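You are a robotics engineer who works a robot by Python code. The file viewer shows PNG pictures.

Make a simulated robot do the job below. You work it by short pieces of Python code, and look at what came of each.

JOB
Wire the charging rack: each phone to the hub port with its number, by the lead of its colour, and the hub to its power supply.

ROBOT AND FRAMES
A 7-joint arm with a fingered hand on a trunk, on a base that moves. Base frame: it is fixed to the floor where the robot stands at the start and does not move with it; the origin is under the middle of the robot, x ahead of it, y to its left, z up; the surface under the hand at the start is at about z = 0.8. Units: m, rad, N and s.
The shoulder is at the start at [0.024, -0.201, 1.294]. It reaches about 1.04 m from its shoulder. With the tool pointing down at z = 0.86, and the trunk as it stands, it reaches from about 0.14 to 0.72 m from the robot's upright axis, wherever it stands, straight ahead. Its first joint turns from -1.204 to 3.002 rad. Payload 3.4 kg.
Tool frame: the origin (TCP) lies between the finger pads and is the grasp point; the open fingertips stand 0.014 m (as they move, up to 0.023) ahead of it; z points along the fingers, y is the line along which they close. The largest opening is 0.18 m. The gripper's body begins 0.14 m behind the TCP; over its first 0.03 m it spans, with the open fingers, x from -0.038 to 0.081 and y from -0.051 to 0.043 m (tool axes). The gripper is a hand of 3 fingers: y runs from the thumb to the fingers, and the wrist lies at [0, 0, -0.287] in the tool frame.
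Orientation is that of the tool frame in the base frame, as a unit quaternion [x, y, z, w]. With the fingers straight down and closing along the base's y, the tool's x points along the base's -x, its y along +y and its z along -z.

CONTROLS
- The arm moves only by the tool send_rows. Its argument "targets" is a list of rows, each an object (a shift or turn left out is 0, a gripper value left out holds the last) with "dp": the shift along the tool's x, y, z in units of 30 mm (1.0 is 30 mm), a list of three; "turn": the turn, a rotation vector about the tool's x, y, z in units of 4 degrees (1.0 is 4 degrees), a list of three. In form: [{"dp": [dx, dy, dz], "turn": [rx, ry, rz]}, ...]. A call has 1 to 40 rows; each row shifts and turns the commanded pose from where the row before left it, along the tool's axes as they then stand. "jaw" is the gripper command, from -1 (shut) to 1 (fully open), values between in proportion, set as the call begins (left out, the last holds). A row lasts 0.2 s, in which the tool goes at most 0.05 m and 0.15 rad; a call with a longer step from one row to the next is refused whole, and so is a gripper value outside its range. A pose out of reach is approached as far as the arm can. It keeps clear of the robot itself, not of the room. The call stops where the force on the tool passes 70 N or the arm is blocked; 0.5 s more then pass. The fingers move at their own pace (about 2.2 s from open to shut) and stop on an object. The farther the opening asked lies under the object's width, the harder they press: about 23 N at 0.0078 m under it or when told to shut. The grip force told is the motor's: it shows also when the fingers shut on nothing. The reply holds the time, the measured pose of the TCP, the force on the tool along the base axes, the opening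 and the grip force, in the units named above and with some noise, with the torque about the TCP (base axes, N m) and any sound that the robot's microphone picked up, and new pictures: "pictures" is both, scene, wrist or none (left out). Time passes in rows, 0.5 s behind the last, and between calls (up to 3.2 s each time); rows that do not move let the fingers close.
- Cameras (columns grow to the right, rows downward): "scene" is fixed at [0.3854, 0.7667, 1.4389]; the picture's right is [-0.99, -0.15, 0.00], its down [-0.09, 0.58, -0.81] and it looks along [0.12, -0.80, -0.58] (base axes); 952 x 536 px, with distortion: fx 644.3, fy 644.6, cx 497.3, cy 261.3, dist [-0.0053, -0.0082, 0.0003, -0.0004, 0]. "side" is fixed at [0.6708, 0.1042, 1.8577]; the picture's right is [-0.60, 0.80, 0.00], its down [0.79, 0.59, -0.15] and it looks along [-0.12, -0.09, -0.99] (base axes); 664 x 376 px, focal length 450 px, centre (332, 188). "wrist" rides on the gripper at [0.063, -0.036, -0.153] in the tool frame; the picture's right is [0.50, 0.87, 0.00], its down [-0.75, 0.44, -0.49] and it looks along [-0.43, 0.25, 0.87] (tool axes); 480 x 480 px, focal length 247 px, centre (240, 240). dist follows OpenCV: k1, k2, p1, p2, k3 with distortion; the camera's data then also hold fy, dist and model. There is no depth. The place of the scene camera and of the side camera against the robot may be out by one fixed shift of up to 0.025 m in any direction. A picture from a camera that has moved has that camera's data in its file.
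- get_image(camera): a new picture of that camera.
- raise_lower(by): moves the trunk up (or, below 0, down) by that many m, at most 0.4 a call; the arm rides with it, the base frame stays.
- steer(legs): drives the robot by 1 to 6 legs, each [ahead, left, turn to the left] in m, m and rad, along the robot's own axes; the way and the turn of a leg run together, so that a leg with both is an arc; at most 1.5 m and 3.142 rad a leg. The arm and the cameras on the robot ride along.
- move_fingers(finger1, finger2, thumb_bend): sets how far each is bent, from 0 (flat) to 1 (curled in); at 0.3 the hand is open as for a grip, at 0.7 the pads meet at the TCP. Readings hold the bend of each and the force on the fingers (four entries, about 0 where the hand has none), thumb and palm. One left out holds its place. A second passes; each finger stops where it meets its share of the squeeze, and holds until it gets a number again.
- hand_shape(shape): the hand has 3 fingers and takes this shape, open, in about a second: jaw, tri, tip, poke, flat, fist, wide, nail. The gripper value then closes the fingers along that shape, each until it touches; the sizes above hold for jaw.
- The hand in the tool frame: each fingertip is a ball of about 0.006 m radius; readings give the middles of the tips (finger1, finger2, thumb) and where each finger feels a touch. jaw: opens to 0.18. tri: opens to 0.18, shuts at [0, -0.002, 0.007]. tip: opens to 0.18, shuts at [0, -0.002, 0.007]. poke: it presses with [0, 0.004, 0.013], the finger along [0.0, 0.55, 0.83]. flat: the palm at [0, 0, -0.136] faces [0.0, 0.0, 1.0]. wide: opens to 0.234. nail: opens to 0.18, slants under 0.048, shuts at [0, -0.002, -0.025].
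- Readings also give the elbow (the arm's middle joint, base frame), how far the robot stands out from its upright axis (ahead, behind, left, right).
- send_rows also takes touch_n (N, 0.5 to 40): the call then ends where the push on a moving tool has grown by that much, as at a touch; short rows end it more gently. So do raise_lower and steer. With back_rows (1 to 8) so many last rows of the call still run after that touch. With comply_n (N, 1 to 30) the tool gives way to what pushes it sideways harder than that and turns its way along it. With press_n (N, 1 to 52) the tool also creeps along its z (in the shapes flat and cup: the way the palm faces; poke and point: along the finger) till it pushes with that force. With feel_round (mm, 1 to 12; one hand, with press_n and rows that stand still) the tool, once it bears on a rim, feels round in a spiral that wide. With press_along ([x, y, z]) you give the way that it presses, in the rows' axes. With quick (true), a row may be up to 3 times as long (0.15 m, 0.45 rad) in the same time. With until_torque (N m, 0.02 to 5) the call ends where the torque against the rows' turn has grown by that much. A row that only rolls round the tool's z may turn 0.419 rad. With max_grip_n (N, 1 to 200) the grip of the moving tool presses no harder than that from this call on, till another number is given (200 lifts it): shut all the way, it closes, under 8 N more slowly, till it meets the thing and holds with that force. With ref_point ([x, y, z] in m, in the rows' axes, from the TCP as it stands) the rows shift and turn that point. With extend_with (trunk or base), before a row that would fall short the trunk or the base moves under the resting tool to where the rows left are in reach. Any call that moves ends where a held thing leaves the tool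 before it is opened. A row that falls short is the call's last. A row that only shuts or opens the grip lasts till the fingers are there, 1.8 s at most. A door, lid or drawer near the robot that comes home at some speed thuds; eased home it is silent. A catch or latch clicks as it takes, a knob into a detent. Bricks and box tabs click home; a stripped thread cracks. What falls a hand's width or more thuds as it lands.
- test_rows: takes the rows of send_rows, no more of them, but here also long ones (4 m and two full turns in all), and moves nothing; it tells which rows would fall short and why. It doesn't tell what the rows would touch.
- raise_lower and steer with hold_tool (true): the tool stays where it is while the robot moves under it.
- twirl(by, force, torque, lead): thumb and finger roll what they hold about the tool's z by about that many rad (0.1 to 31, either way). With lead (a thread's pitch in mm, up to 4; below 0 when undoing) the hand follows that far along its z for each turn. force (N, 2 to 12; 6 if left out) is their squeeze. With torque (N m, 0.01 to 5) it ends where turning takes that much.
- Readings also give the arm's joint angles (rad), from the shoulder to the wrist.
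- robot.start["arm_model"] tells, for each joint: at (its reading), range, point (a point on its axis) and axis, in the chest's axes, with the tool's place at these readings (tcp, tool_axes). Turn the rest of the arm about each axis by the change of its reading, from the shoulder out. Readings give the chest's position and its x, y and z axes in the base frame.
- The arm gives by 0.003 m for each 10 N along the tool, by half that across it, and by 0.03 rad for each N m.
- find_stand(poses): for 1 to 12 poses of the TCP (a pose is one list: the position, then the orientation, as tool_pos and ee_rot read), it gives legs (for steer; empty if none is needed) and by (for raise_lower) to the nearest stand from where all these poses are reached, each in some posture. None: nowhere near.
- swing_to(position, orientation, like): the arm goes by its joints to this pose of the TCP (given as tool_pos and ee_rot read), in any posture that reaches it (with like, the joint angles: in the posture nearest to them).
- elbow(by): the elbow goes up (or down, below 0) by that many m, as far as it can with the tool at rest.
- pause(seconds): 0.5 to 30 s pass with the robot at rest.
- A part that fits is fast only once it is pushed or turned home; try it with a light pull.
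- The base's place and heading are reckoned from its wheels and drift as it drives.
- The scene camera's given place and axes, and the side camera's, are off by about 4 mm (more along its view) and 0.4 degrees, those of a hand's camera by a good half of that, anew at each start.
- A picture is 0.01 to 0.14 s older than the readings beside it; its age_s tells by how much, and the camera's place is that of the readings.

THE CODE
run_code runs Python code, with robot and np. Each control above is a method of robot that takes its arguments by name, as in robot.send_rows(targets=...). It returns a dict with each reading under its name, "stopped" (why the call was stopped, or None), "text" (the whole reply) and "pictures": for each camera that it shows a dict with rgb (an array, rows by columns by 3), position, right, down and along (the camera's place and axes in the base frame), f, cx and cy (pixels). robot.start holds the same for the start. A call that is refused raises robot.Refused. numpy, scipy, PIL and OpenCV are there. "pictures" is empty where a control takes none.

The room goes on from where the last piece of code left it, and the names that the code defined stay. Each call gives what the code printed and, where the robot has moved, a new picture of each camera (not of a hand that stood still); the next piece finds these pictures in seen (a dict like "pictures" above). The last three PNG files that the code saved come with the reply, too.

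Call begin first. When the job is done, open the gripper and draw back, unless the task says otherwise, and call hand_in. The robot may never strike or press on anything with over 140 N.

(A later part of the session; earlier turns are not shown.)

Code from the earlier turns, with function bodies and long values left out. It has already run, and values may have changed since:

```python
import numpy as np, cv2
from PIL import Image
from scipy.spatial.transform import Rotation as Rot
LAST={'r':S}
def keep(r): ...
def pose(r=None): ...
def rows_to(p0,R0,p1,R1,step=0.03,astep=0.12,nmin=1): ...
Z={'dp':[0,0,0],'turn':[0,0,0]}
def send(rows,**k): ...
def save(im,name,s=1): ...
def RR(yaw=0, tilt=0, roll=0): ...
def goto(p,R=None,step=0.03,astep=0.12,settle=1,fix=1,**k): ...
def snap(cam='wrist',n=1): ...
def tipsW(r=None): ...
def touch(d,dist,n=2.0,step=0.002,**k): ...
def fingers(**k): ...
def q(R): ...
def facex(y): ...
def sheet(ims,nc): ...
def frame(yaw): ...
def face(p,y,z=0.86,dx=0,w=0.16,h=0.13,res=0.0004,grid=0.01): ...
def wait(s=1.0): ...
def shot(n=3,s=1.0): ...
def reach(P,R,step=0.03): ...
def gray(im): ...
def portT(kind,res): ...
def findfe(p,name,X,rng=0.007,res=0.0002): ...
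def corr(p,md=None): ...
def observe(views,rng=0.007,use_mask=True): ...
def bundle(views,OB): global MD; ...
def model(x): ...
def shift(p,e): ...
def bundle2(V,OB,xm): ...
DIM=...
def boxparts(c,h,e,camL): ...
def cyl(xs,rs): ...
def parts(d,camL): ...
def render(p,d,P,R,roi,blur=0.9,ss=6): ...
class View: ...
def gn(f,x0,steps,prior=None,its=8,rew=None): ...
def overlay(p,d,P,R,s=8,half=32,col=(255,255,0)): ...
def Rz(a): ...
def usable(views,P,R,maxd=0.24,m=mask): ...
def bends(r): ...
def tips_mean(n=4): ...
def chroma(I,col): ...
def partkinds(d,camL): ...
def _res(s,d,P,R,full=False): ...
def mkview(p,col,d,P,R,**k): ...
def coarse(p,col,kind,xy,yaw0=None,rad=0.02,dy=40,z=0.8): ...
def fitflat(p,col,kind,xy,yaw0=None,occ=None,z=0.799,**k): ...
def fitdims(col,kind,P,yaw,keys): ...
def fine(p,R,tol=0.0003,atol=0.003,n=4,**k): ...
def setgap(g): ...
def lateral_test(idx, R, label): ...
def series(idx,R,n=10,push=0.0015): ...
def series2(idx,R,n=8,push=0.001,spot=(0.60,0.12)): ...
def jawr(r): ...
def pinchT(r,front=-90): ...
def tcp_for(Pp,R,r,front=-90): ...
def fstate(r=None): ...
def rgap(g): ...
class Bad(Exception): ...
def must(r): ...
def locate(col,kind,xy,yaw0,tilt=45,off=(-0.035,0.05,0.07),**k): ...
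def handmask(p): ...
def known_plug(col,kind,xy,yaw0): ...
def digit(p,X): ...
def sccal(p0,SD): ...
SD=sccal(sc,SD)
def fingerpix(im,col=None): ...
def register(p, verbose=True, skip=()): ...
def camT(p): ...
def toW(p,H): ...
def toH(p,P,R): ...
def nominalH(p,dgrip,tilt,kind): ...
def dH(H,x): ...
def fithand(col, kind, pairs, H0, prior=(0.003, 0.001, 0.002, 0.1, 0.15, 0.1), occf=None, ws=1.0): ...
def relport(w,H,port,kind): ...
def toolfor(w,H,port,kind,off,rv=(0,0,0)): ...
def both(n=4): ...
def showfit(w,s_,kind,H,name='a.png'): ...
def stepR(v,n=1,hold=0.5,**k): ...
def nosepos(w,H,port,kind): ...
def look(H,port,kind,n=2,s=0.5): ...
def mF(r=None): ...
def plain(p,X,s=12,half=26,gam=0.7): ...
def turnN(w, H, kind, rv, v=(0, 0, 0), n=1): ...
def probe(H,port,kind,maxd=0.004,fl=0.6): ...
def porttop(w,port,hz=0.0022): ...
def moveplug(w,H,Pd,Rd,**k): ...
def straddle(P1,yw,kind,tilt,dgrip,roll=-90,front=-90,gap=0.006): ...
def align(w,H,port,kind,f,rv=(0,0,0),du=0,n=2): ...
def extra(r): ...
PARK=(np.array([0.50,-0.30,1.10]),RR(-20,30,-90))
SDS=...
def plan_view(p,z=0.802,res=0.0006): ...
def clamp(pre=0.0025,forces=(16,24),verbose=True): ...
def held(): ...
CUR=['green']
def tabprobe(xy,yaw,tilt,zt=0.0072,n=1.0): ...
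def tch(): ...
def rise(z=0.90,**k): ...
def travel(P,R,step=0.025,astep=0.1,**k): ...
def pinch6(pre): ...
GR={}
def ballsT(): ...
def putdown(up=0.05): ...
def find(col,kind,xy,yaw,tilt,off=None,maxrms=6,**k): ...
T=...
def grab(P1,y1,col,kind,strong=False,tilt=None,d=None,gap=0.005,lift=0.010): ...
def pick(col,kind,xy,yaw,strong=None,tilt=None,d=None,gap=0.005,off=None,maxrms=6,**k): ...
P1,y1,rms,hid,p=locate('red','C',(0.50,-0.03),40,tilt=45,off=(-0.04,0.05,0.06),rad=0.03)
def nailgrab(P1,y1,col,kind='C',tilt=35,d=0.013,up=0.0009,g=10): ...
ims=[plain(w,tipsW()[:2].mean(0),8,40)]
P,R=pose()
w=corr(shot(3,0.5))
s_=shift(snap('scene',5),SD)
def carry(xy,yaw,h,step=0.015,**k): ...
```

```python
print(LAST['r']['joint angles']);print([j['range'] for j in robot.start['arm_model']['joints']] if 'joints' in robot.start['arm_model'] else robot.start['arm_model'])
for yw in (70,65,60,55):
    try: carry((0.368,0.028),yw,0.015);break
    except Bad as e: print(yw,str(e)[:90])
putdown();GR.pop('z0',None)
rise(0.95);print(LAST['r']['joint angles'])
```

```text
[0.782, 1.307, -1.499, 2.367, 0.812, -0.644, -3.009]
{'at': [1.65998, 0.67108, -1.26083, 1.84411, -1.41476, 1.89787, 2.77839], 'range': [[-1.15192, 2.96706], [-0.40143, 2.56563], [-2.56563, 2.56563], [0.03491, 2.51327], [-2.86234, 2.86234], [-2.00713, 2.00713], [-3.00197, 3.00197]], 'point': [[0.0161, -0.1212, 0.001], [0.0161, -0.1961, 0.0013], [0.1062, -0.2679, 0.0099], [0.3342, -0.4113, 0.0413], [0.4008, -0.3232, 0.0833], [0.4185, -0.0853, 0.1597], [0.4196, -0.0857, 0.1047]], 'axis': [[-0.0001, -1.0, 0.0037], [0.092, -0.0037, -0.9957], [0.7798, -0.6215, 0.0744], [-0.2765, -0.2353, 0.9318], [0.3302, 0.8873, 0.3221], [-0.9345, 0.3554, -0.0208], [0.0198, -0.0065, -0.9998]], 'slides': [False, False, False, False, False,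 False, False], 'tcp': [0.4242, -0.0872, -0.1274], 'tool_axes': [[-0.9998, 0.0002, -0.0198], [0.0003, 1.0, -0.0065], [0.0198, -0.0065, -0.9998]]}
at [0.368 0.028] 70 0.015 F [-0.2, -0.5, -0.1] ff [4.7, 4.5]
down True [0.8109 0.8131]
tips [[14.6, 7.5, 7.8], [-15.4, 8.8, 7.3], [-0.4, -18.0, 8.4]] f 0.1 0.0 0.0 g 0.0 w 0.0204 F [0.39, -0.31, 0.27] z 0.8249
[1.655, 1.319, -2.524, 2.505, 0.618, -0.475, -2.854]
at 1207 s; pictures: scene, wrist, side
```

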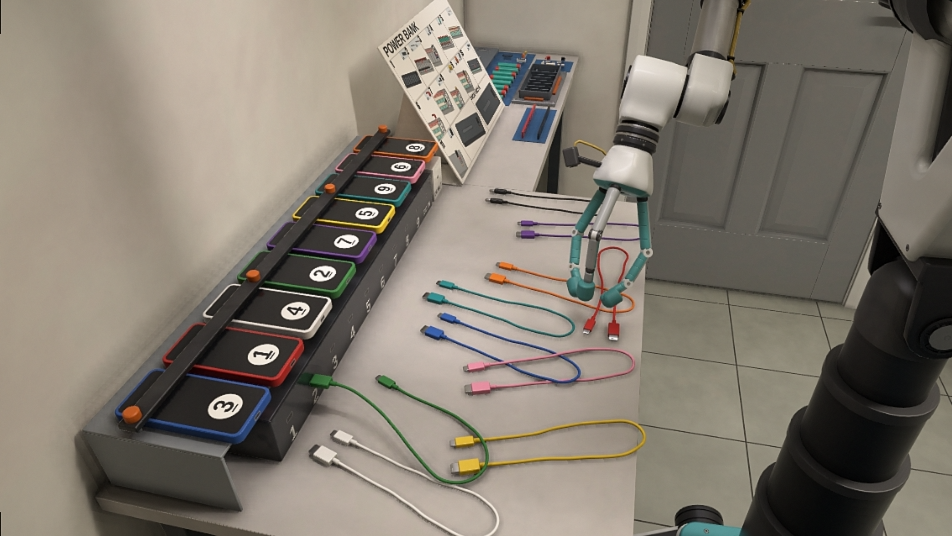

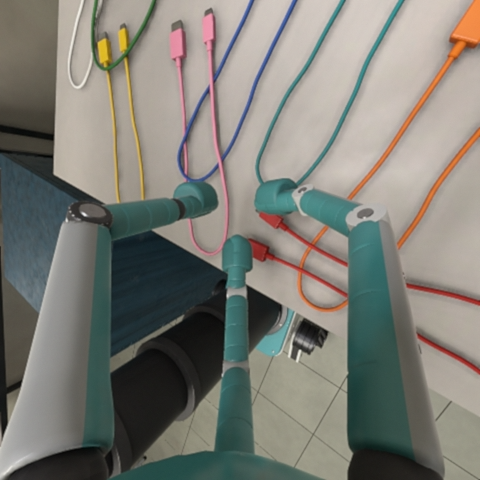

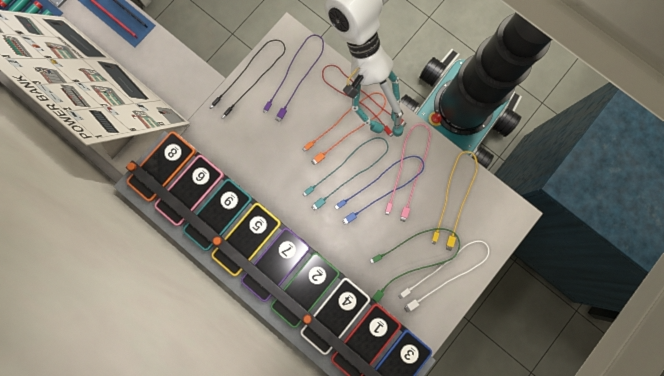

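```python
def jj(): r=LAST['r'];print('q',np.round(r['joint angles'],2).tolist(),'elbow',np.round(r['elbow'],2).tolist())
travel([0.46,-0.05,0.96],RR(20,45,-90));jj()
travel([0.50,-0.10,0.90],RR(-13,52,-90));jj()
travel([0.58,-0.13,0.92],RR(-3,45,-90));jj()
travel([0.59,-0.29,0.95],RR(-3,45,-90));jj()
wait(0.5);save(plan_view(shift(snap('side',6),SDS)),'a.png')
```

```text
Traceback (most recent call last):
  File "code94", line 2, in <module>
    travel([0.46,-0.05,0.96],RR(20,45,-90));jj()
    ~~~~~~^^^^^^^^^^^^^^^^^^^^^^^^^^^^^^^^^
  File "code81", line 6, in travel
    if not ok: raise Bad(tx)
               ^^^^^^^^^^^^^
Bad: would fall short: row 1, 2, 4, 6, 8 (row 1: joint 3, 4 at its end (1 is at the shoulder); short by 0.01 m and 0.052 rad; another posture of the arm reaches the last pose; with extend_with the robot looks for a place from which the rows are in reach)
at 1207 s; pictures: scene, wrist, side
```

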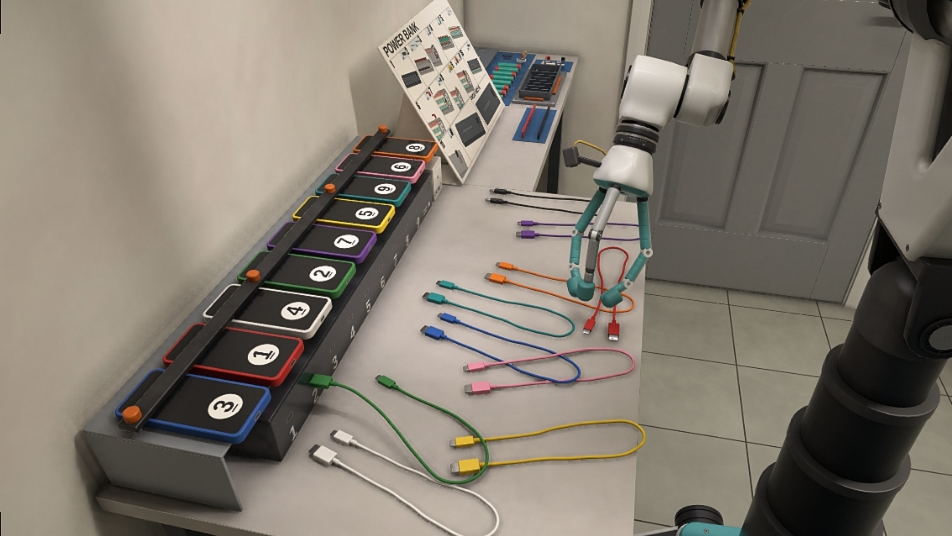

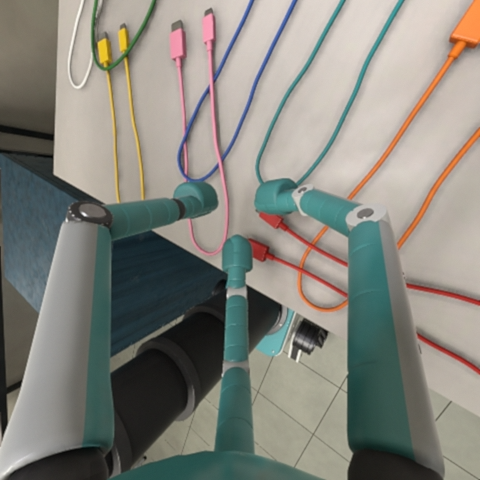

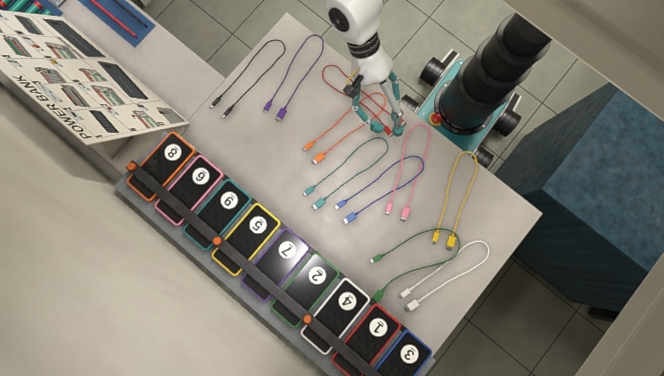

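```python
AM=robot.start['arm_model'];QR=np.array(AM['range']);Q0=np.array(AM['at']);AP=np.array(AM['point']);AA=np.array(AM['axis']);AA/=np.linalg.norm(AA,axis=1)[:,None]
def fkc(q):
    R=np.eye(3);t=np.zeros(3);pts=[];axs=[]
    for i in range(7):
        pts.append(R@AP[i]+t);axs.append(R@AA[i]);Ri=Rot.from_rotvec(AA[i]*(q[i]-Q0[i])).as_matrix();t=R@(AP[i]-Ri@AP[i])+t;R=R@Ri
    return R@np.array(AM['tcp'])+t,R@np.array(AM['tool_axes']).T,np.array(pts),np.array(axs)
def chest(d=(0,0,0)):
    r=LAST['r'];return np.array(r['chest position'])+d,np.array(r['chest axes']).T
def ik(P,R,q,d=(0,0,0),it=40,k=0.3):
    c,C=chest(d);Pc=C.T@(np.array(P)-c);Rc=C.T@R.as_matrix();q=np.array(q,float);mid=QR.mean(1);hw=(QR[:,1]-QR[:,0])/2
    for i in range(it):
        p,Rm,pts,axs=fkc(q);e=np.r_[Pc-p,Rot.from_matrix(Rc@Rm.T).as_rotvec()];J=np.vstack([np.cross(axs,p-pts).T,axs.T]);Ji=J.T@np.linalg.inv(J@J.T+1e-4*np.eye(6))
        m=hw-np.abs(q-mid);g=-np.sign(q-mid)*np.exp(-m/0.25);g[5]+=np.sign(q[5])*np.exp(-(abs(q[5])-0.3)/0.25)
        dq=Ji@e+(k if i<it-5 else 0)*(np.eye(7)-Ji@J)@g;q=np.clip(q+dq/max(1,np.abs(dq).max()/0.3),QR[:,0],QR[:,1])
    m=(hw-np.abs(q-mid)).min();return q,np.linalg.norm(e),min(m,abs(q[5])-0.2),c+C@pts[3]
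c,C=chest();p,Rm,_,_=fkc(LAST['r']['joint angles']);print(c+C@p,pose()[0],(Rot.from_matrix(C@Rm).inv()*pose()[1]).magnitude())
F1=[1.36,0.5,-1.6,1.7,-2.2,1.2,2.0];F2=[1.0,0.6,-1.4,1.9,0.6,-1.0,-1.3]
for dy in (0,-0.157):
  print('base dy',dy)
  for P,yw,t in [((0.5,-0.1,0.817),-13,52),((0.5,-0.23,0.817),7,52),((0.645,-0.30,0.91),-3,45),((0.645,-0.315,0.85),-3,45),((0.655,-0.13,0.85),-3,45),((0.66,0.02,0.91),-3,45),((0.5,0.17,0.817),16,52),((0.68,0.33,0.91),-3,45)]:
    s=''
    for F in (F1,F2):
        q,e,m,el=ik(P,RR(yw,t,-90),F,(0,dy,0));s+=' | %s m%.2f el%s'%(np.round(q,1).tolist(),m,np.round(el,2).tolist()) if e<0.003 else ' | none'
    print(P,s)
```

```text
[0.3624 0.0285 0.871 ] [0.3659 0.0248 0.8683] 0.006597299264289879
base dy 0
(0.5, -0.1, 0.817)  | none | [0.5, 1.1, -1.6, 2.2, -0.4, -1.3, -1.3] m0.35 el[0.15, -0.36, 1.11]
(0.5, -0.23, 0.817)  | none | [0.5, 1.5, -1.5, 1.9, -0.9, -0.5, -0.9] m0.30 el[0.08, -0.43, 1.24]
(0.645, -0.3, 0.91)  | [1.2, 1.4, -1.5, 1.7, -2.2, 0.6, 0.7] m0.36 el[0.14, -0.42, 1.26] | [0.8, 1.4, -1.3, 1.9, 0.4, -0.6, -1.9] m0.42 el[0.12, -0.42, 1.23]
(0.645, -0.315, 0.85)  | [1.0, 1.3, -1.4, 1.6, -2.3, 0.5, 0.7] m0.25 el[0.15, -0.41, 1.23] | [0.6, 1.3, -1.2, 1.8, 0.3, -0.5, -1.9] m0.32 el[0.13, -0.41, 1.2]
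(0.655, -0.13, 0.85)  | [1.2, 1.1, -1.6, 1.8, -2.7, 0.9, 1.3] m0.20 el[0.24, -0.37, 1.21] | [0.8, 1.1, -1.5, 2.0, 0.1, -0.9, -1.7] m0.56 el[0.2, -0.37, 1.15]
(0.66, 0.02, 0.91)  | [1.5, 0.7, -1.8, 1.9, -2.6, 1.2, 1.6] m0.29 el[0.35, -0.28, 1.26] | [1.0, 0.8, -1.6, 2.0, 0.2, -1.3, -1.6] m0.47 el[0.3, -0.29, 1.14]
(0.5, 0.17, 0.817)  | none | [0.6, 0.6, -1.7, 2.1, -0.4, -1.3, -1.6] m0.44 el[0.23, -0.25, 1.02]
(0.68, 0.33, 0.91)  | [1.5, -0.1, -1.8, 1.3, -2.4, 1.3, 1.7] m0.32 el[0.43, 0.02, 1.26] | [1.2, 0.0, -1.7, 1.5, 0.4, -1.5, -1.4] m0.40 el[0.4, -0.01, 1.14]
base dy -0.157
(0.5, -0.1, 0.817)  | [1.5, 0.2, -2.3, 2.1, -2.8, 1.6, 2.5] m0.11 el[0.42, -0.27, 1.24] | [0.4, 0.6, -1.5, 2.1, -0.4, -1.6, -1.4] m0.39 el[0.18, -0.4, 1.0]
(0.5, -0.23, 0.817)  | none | [0.5, 1.2, -1.6, 2.1, -0.5, -0.9, -1.3] m0.37 el[0.13, -0.55, 1.15]
(0.645, -0.3, 0.91)  | [1.3, 1.2, -1.6, 1.9, -2.5, 0.9, 1.2] m0.33 el[0.22, -0.54, 1.24] | [0.9, 1.2, -1.5, 2.1, 0.2, -1.0, -1.7] m0.42 el[0.19, -0.54, 1.19]
(0.645, -0.315, 0.85)  | [1.1, 1.1, -1.5, 1.8, -2.6, 0.8, 1.2] m0.22 el[0.22, -0.54, 1.21] | [0.8, 1.1, -1.5, 2.0, 0.1, -0.9, -1.7] m0.55 el[0.19, -0.54, 1.16]
(0.655, -0.13, 0.85)  | [1.4, 0.7, -1.9, 1.8, -2.7, 1.1, 1.7] m0.19 el[0.36, -0.41, 1.24] | [0.9, 0.7, -1.6, 1.9, 0.1, -1.2, -1.6] m0.57 el[0.28, -0.44, 1.11]
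(0.66, 0.02, 0.91)  | [1.6, 0.3, -1.9, 1.7, -2.5, 1.3, 1.8] m0.40 el[0.42, -0.28, 1.29] | [1.1, 0.4, -1.7, 1.9, 0.3, -1.5, -1.5] m0.52 el[0.37, -0.32, 1.13]
(0.5, 0.17, 0.817)  | [1.4, -0.1, -2.2, 1.8, -2.8, 1.4, 2.1] m0.09 el[0.42, -0.13, 1.23] | [0.6, 0.2, -1.7, 1.8, -0.3, -1.4, -1.6] m0.60 el[0.27, -0.25, 0.99]
(0.68, 0.33, 0.91)  | none | none
at 1207 s; pictures: none, as the robot has not moved
```

```python
def swing(P,R,F=None):
    q,e,m,el=ik(P,R,F2 if F is None else F);assert e<0.003
    r=keep(robot.swing_to(position=list(map(float,P)),orientation=R.as_quat().tolist(),like=q.tolist()));print('swing',r['stopped'],'margin %.2f'%m);jj();return r
P,R=pose()
for dv in ([0.08,-0.03,0.09],[0.1,-0.08,0.08],[0.12,0,0.06],[0.12,-0.1,0.05]):
    ok,tx=reach(P+dv,R);print(dv,ok)
    if ok: must(goto(P+dv,R,fix=0,step=0.02));break
jj();assert pose()[0][2]>0.91
swing([0.50,-0.08,0.97],RR(-13,50,-90))
wait(0.5);save(plan_view(shift(snap('side',6),SDS)),'a.png')
```

```text
[0.08, -0.03, 0.09] False
[0.1, -0.08, 0.08] False
[0.12, 0, 0.06] False
[0.12, -0.1, 0.05] False
q [1.66, 1.32, -2.52, 2.5, 0.62, -0.48, -2.85] elbow [0.17, -0.41, 1.28]
Traceback (most recent call last):
  File "code96", line 8, in <module>
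    jj();assert pose()[0][2]>0.91
                ^^^^^^^^^^^^^^^^^
AssertionError
at 1207 s; pictures: scene, wrist, side
```

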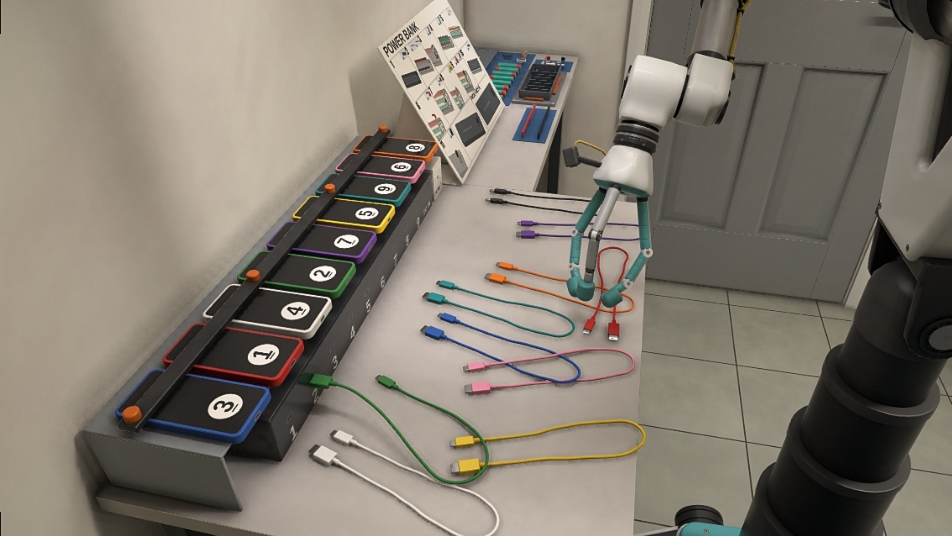

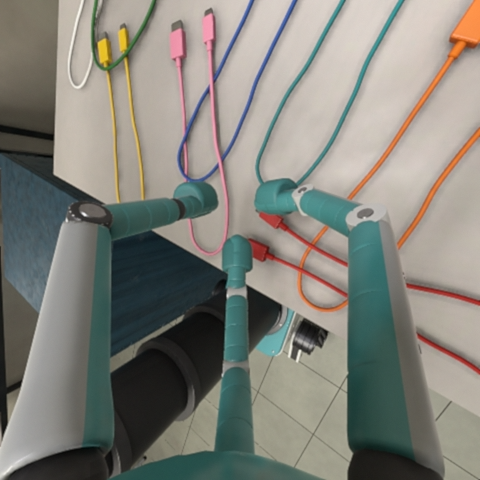

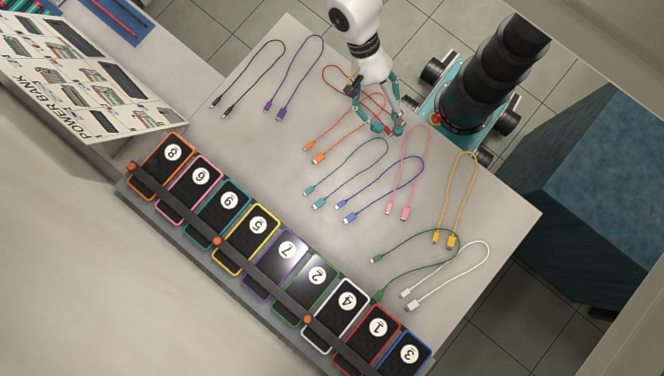

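```python
print(LAST['r']['text'][:500])
P,R=pose()
for dv in ([0.03,0,0],[0.08,0,0],[0.08,0,0.02],[0.05,-0.05,0.0],[0.12,-0.05,0.03]):
    print(dv,reach(P+dv,R,0.01))
```

```text
t: 1206.7
tool_pos: [0.3659, 0.0248, 0.8683]
ee_rot: [0.939, -0.162, 0.049, -0.301]
force: [0.4, -0.7, 0.3]
moment: [0.01, 0.01, -0.01]
grip_width: 0.0281
grasp_force: 0.2
shape: jaw
bend: [0.63, 0.64, 0.64]
finger forces: [0.1, 0.0, 0.0, 0.0, 0.0, 0.0]
fingertips: [[0.0182, 0.0099, 0.0082], [-0.0176, 0.0108, 0.0065], [0.0003, -0.0212, 0.0082]]
joint angles: [1.655, 1.319, -2.524, 2.505, 0.618, -0.475, -2.854]
elbow: [0.1672, -0.4134, 1.2831]
out of reach, approached as far as the arm can: row 1
[0.03, 0, 0] (True, 'every row is in reach')
[0.08, 0, 0] (True, 'every row is in reach')
[0.08, 0, 0.02] (True, 'every row is in reach')
[0.05, -0.05, 0.0] (False, 'would fall short: row 4, 6, 8 (row 4: joint 3, 7 at its end (1 is at the shoulder); short by 0.007 m and 0.0 rad; another posture of the arm reaches the last pose; with extend_with the robot looks for a place from which the rows are in reach)')
[0.12, -0.05, 0.03] (False, 'would fall short: row 6, 8, 10, 12, 14 (row 6: joint 3, 7 at its end (1 is at the shoulder); short by 0.011 m and 0.017 rad; another posture of the arm reaches the last pose; with extend_with the robot looks for a place from which the rows are in reach)')
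at 1207 s; pictures: scene, wrist, side
```

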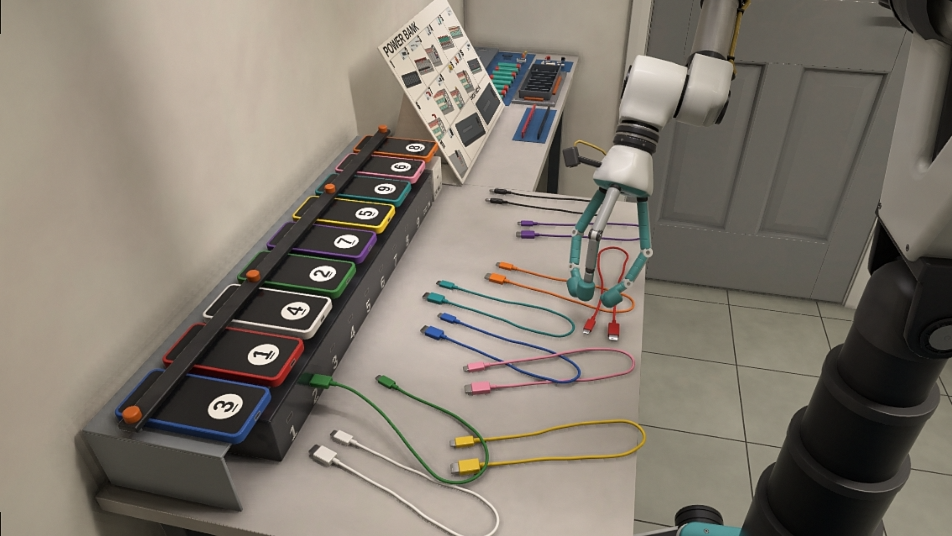

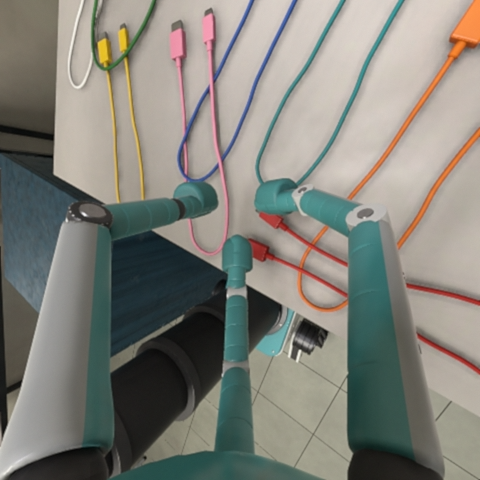

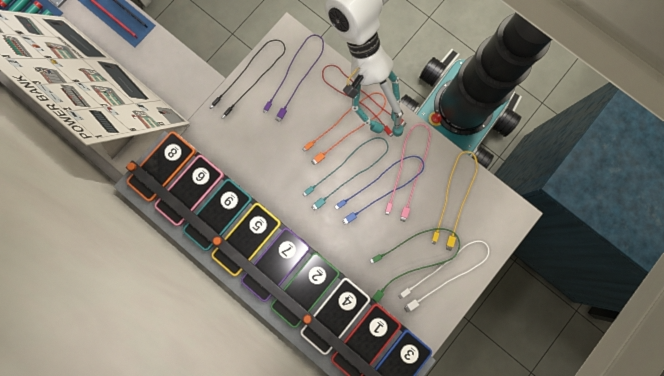

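```python
P,R=pose();travel(P+[0.08,0,0.02],R,step=0.01);jj()
for dv in ([0.05,0.02,0.06],[0.06,0.03,0.04],[0.06,0.0,0.03]):
    P,R=pose();R2=Rz(np.radians(-20))*R;ok,tx=reach(P+dv,R2,0.01);print(dv,ok)
    if ok: travel(P+dv,R2,step=0.01);break
jj();assert pose()[0][2]>0.91
swing([0.50,-0.08,0.97],RR(-13,50,-90))
wait(0.5);save(plan_view(shift(snap('side',6),SDS)),'a.png')
```

```text
q [1.8, 1.18, -2.47, 2.38, 0.98, -0.44, -2.99] elbow [0.22, -0.39, 1.31]
[0.05, 0.02, 0.06] True
q [1.71, 1.17, -2.2, 2.46, 0.78, -0.7, -2.43] elbow [0.23, -0.39, 1.3]
Traceback (most recent call last):
  File "code98", line 6, in <module>
    swing([0.50,-0.08,0.97],RR(-13,50,-90))
    ~~~~~^^^^^^^^^^^^^^^^^^^^^^^^^^^^^^^^^^
  File "code96", line 2, in swing
    q,e,m,el=ik(P,R,F2 if F is None else F);assert e<0.003
                                                   ^^^^^^^
AssertionError
at 1211 s; pictures: scene, wrist, side
```

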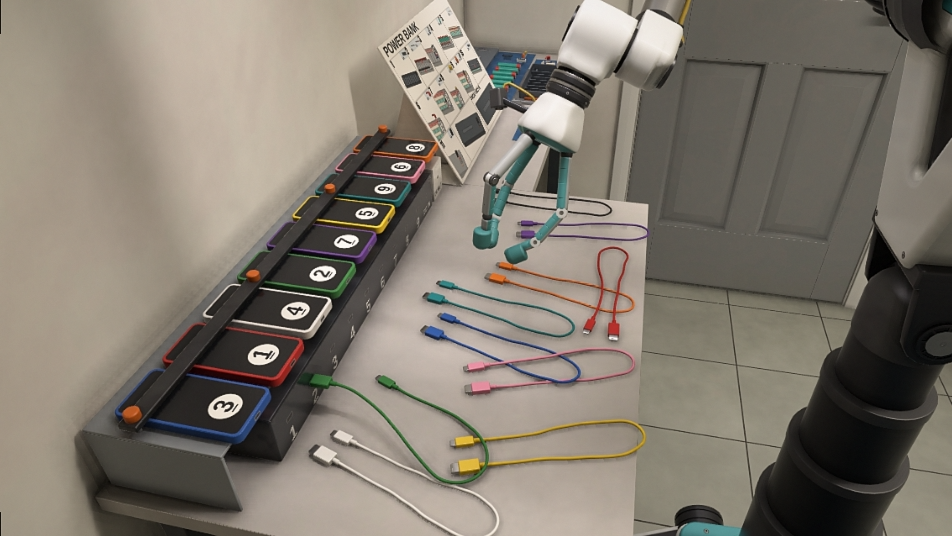

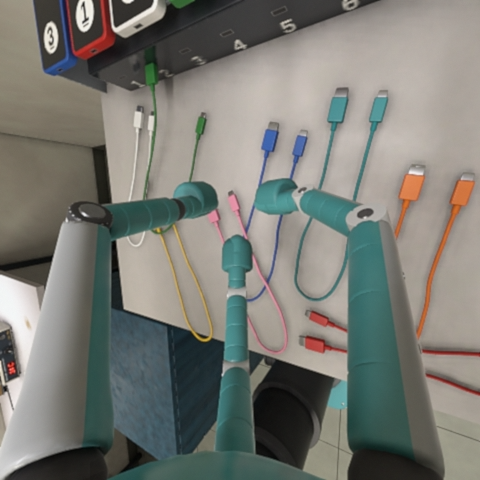

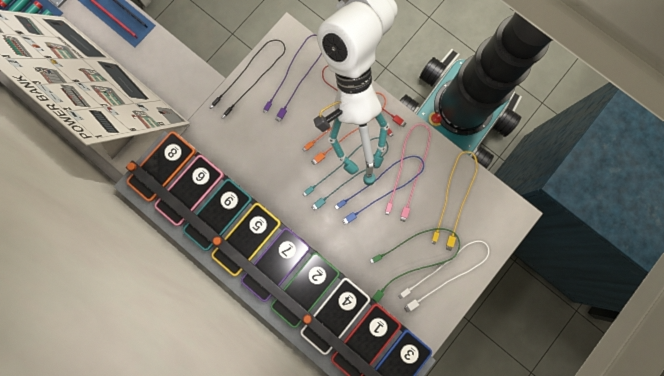

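```python
for dz in (0,0.06,0.12):
  print('dz',dz)
  s=''
  for P,yw,t in [((0.5,-0.1,0.817),-13,52),((0.46,-0.05,0.90),-13,52),((0.5,-0.23,0.817),7,52),((0.5,-0.1,0.97),0,45),((0.645,-0.30,0.91),-3,45),((0.645,-0.315,0.85),-3,45),((0.655,-0.13,0.85),-3,45),((0.66,0.02,0.91),-3,45),((0.5,0.17,0.817),16,52),((0.68,0.33,0.91),-3,45),((0.68,0.29,0.85),-3,45)]:
    q,e,m,el=ik(P,RR(yw,t,-90),F2,(0,0,dz));s+=' %.2f(j6 %.1f)'%(m,q[5]) if e<0.003 else ' none'
  print(s)
```

```text
dz 0
 0.32(j6 -1.3) 0.06(j6 -1.6) 0.30(j6 -0.5) none 0.43(j6 -0.6) 0.33(j6 -0.5) 0.54(j6 -0.9) 0.45(j6 -1.3) 0.42(j6 -1.3) 0.41(j6 -1.5) 0.49(j6 -1.4)
dz 0.06
 0.50(j6 -1.3) 0.21(j6 -1.5) 0.31(j6 -0.5) 0.05(j6 -1.1) 0.36(j6 -0.6) 0.27(j6 -0.5) 0.66(j6 -0.9) 0.56(j6 -1.2) 0.59(j6 -1.2) 0.39(j6 -1.4) 0.46(j6 -1.3)
dz 0.12
 0.69(j6 -1.2) 0.38(j6 -1.4) 0.34(j6 -0.5) 0.19(j6 -1.1) 0.29(j6 -0.5) 0.20(j6 -0.4) 0.57(j6 -0.8) 0.70(j6 -1.1) 0.78(j6 -1.0) 0.35(j6 -1.3) 0.41(j6 -1.2)
at 1211 s; pictures: none, as the robot has not moved
```

```python
r=keep(robot.raise_lower(by=0.08));print(r['stopped'],r['tool_pos'],r['chest position'],r['chest axes']);jj()
swing([0.52,-0.10,0.96],RR(-13,45,-90))
wait(0.5);save(plan_view(shift(snap('side',6),SDS)),'a.png')
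```

```text
None [0.4973, 0.0452, 1.0277] [0.0283, 0.1511, 1.3722] [[1.0, 0.0004, -0.0042], [-0.0004, 1.0, 0.0049], [0.0042, -0.0049, 1.0]]
q [1.28, 1.2, -1.72, 2.45, 0.86, -0.84, -2.58] elbow [0.21, -0.39, 1.32]
swing None margin 0.16
q [0.72, 1.12, -1.56, 2.36, -0.04, -1.4, -1.4] elbow [0.17, -0.37, 1.23]
at 1215 s; pictures: scene, wrist, side, a.png
```

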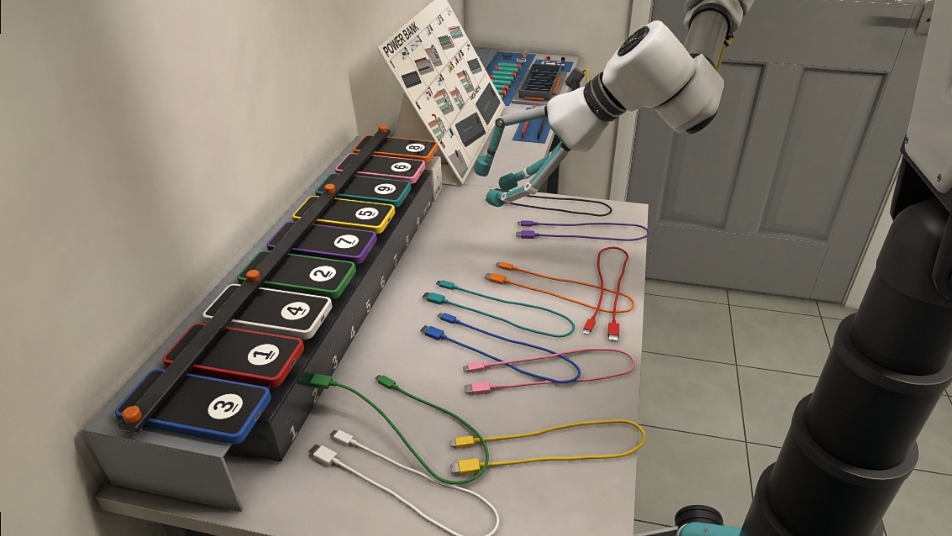

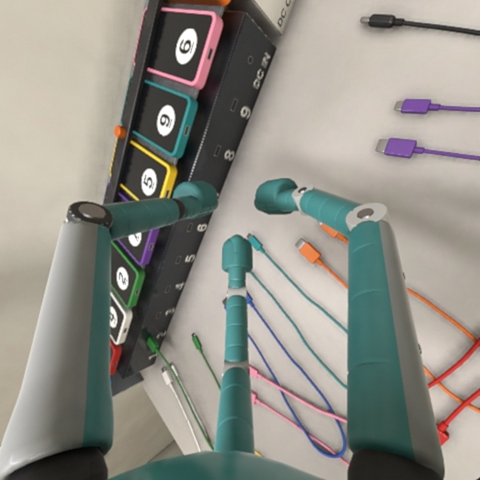

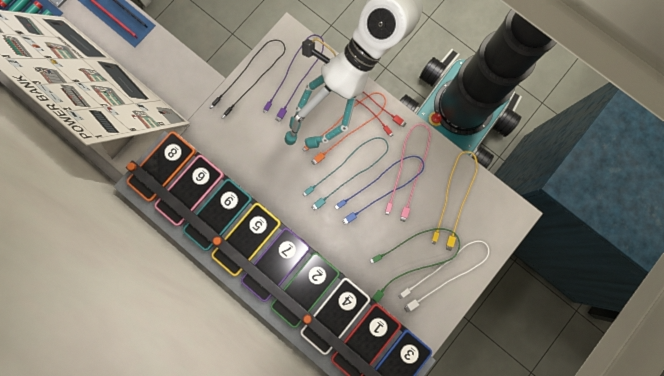

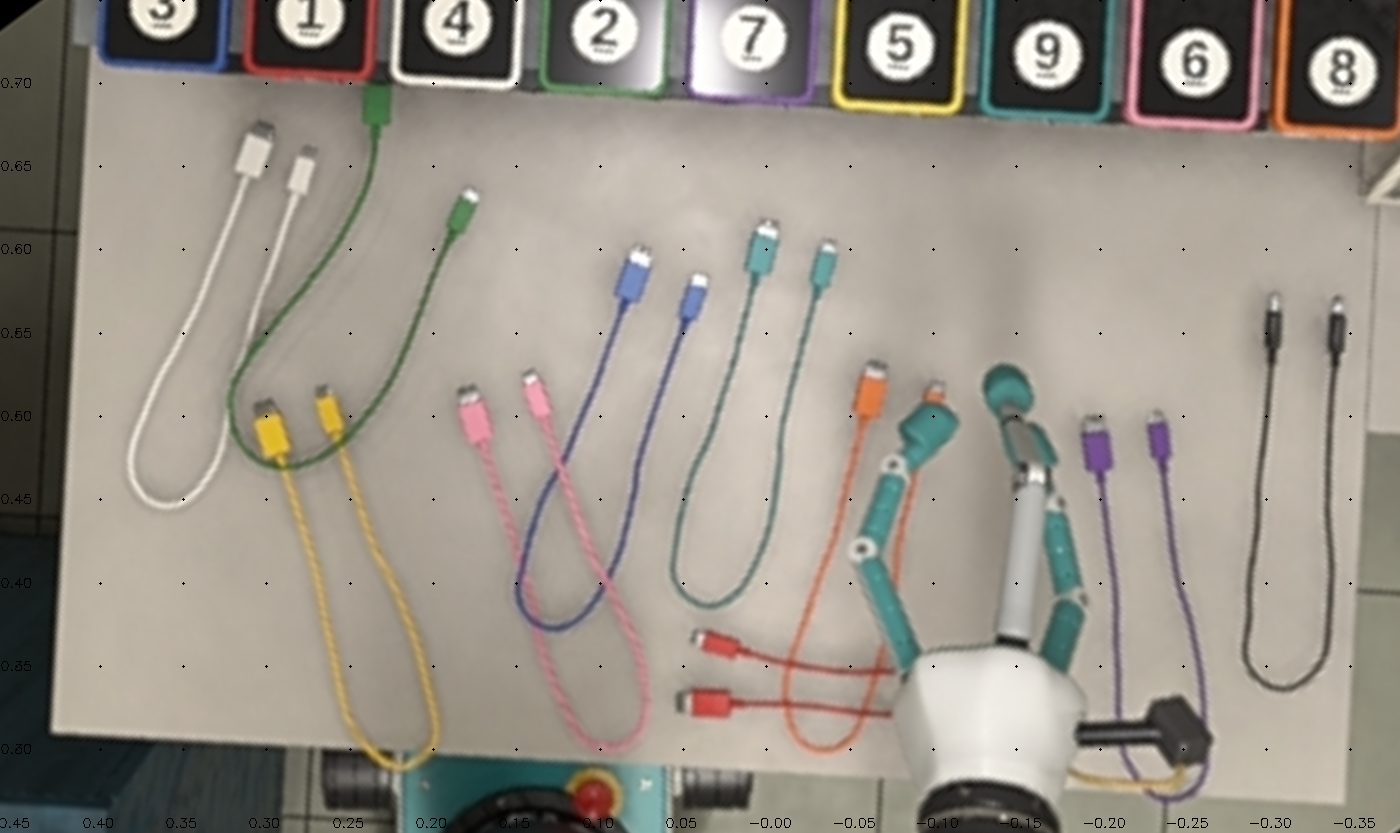

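```python
travel([0.47,-0.04,0.90],RR(-13,52,-90));jj()
PA,yA=find('orange','A',(0.512,-0.062),-13,52);imA=np.array(Image.open('loc.png'))
P1,y1=find('orange','C',(0.504,-0.10),-13,52);jj()
save(np.vstack([imA,np.array(Image.open('loc.png'))]),'loc.png')
w=register(corr(shot(3,0.5)))
```

```text
q [0.54, 0.92, -1.68, 2.23, -0.43, -1.55, -1.26] elbow [0.17, -0.33, 1.15]
located orange A [ 0.524  -0.0654  0.8025] -14.1 rms 4.3 hidden corners 0
located orange C [ 0.5146 -0.1018  0.8018] -13.7 rms 4.0 hidden corners 0
q [0.49, 0.89, -1.7, 2.11, -0.48, -1.47, -1.2] elbow [0.17, -0.32, 1.14]
no rack features
at 1221 s; pictures: scene, wrist, side, loc.png
```

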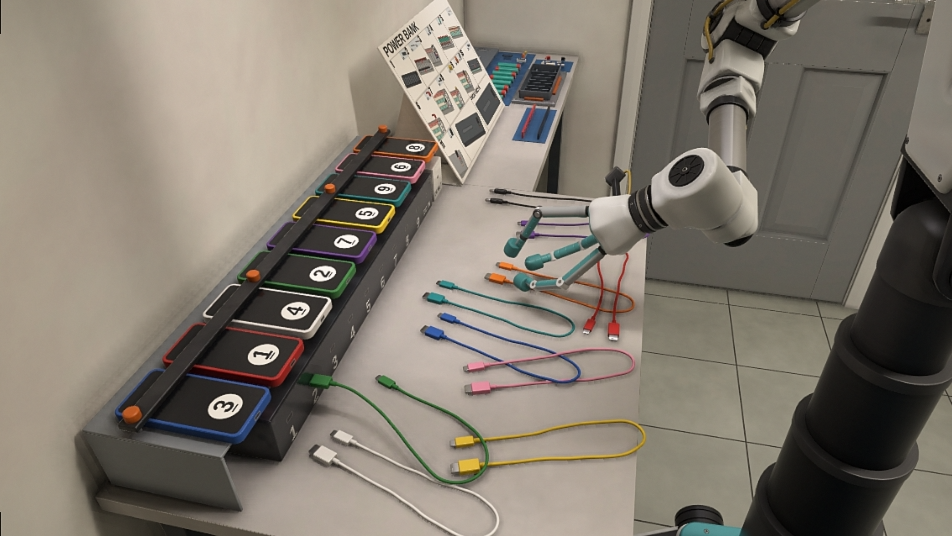

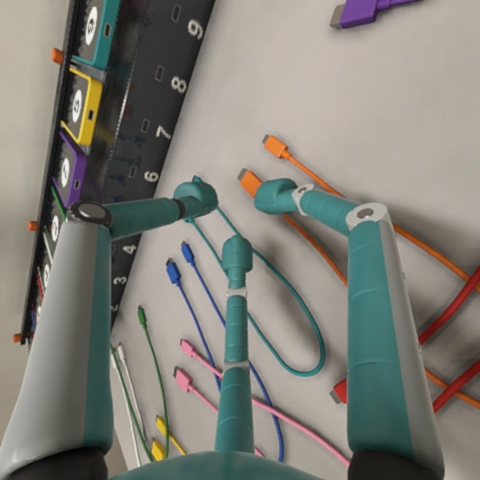

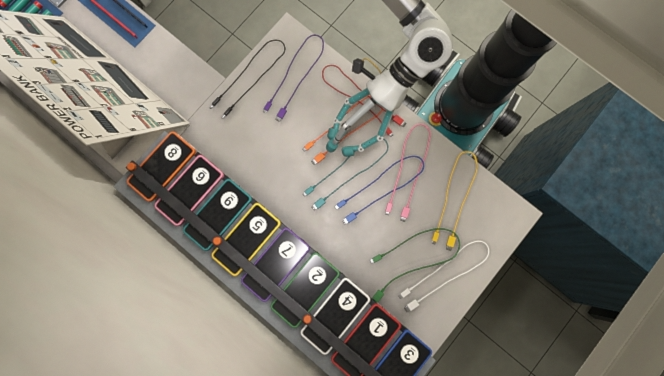

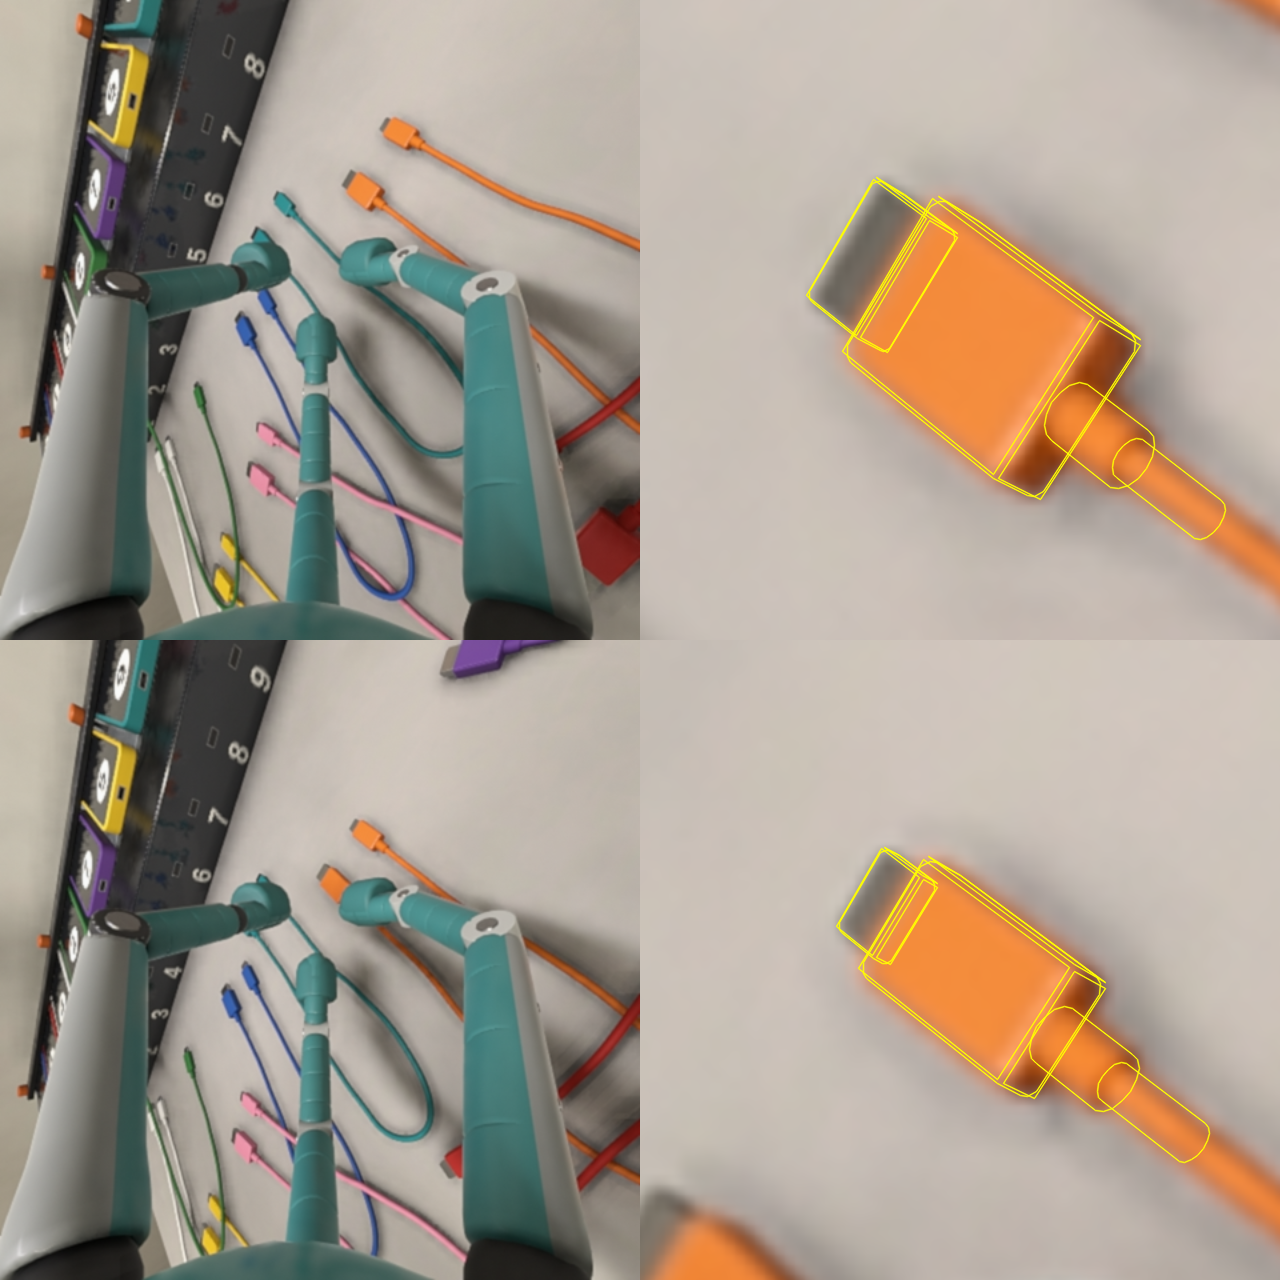

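```python
def weak(P1,y1,col,kind='C',tilt=55,d=0.014,pre=0.0032):
    CUR[0]=col;straddle(P1,y1,kind,tilt,d,gap=0.005);stepR([0,0,-pre],hold=0.5);send([Z]*2,jaw=-1,max_grip_n=6);fstate()
    if min(LAST['r']['finger forces'][:2])<3.5: raise Bad('no pinch')
    GR.update(col=col,kind=kind,tilt=tilt,d=d,strong=False)
def relmove(v,dyaw=0,about=None,step=0.006,**k):
    # shift by v and turn about a vertical line through 'about'
    P,R=pose();about=P if about is None else np.array(about);dR=Rz(dyaw)
    r=send(rows_to(P,R,about+dR.apply(P-about)+v,dR*R,step,0.05)+[Z],**k)
    return must(r)
def onstep(P1,y1,PA,yA,ahead=0.0165,hA=0.0075):
    relmove(np.array([0,0,hA+0.007]),step=0.004);held()
    T=PA+Rz(yA).apply([ahead,0,0]);v=T-P1;v[2]=0
    relmove(v,yA-y1,P1,step=0.008);held();fstate()
    r=touch([0,0,-1],0.010,n=0.9,step=0.001);print('on step',r['stopped'] is not None,tipsW()[:2,2].round(4));fstate()
    send([Z]*4,jaw=jawr(0.0152),max_grip_n=7);fstate();print(tipsW())
    return T
weak(P1,y1,'orange')
T=onstep(P1,y1,PA,yA)
w=corr(shot(3,0.5));s_=shift(snap('scene',5),SD)
save(np.hstack([plain(w,T-[0.012,0,-0.008],8,40),plain(s_,T-[0.012,0,-0.008],10,32)]),'a.png')
```

```text
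recheck [-0.5  0.7  0. ] 1.4 13.5
down True [0.8054 0.8056 0.8257]
tips [[9.9, 1.5, 6.7], [-10.2, 1.9, 7.2], [-0.1, -2.1, 5.2]] f 6.0 6.1 2.3 g 6.0 w 0.0041 F [-0.48, 0.34, 3.02] z 0.8136
STOPPED: stopped in row 4: the held thing left the tool; the commanded pose is now the measured one
Traceback (most recent call last):
  File "code102", line 18, in <module>
    T=onstep(P1,y1,PA,yA)
  File "code102", line 13, in onstep
    relmove(v,yA-y1,P1,step=0.008);held();fstate()
    ~~~~~~~^^^^^^^^^^^^^^^^^^^^^^^
  File "code102", line 9, in relmove
    return must(r)
  File "code37", line 4, in must
    if r['stopped']: raise Bad(r['stopped'])
                     ^^^^^^^^^^^^^^^^^^^^^^^
Bad: stopped in row 4: the held thing left the tool; the commanded pose is now the measured one
at 1233 s; pictures: scene, wrist, side
```

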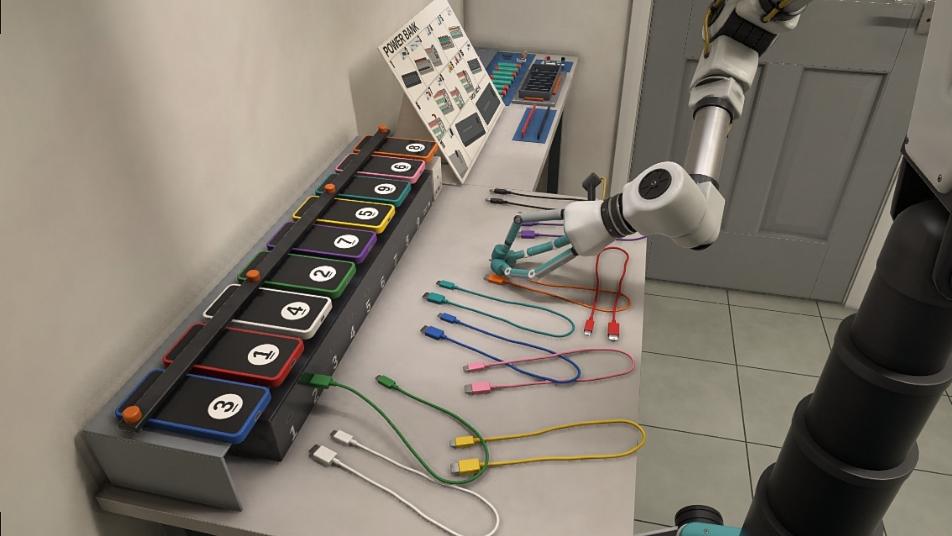

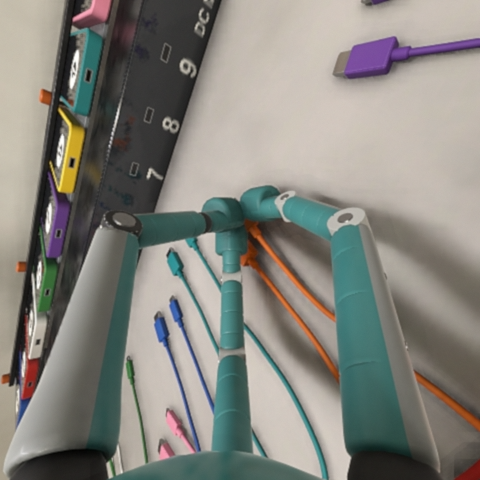

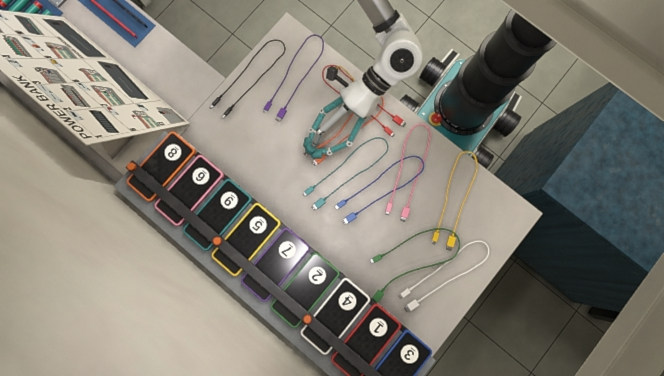

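```python
P,R=pose();goto(P+[0,0,0.035],R,fix=0,step=0.008);send([Z]*5,jaw=jawr(0.021),max_grip_n=20)
P1,y1=find('orange','C',(0.513,-0.085),-13,55,rad=0.012)
```

```text
located orange C [ 0.5327 -0.0797  0.8018] -9.8 rms 8.5 hidden corners 0
located orange C [ 0.5329 -0.079   0.8018] -9.9 rms 8.8 hidden corners 0
Traceback (most recent call last):
  File "code103", line 2, in <module>
    P1,y1=find('orange','C',(0.513,-0.085),-13,55,rad=0.012)
          ~~~~^^^^^^^^^^^^^^^^^^^^^^^^^^^^^^^^^^^^^^^^^^^^^^
  File "code87", line 8, in find
    raise Bad('poor fit')
Bad: poor fit
at 1241 s; pictures: scene, wrist, side, loc.png
```

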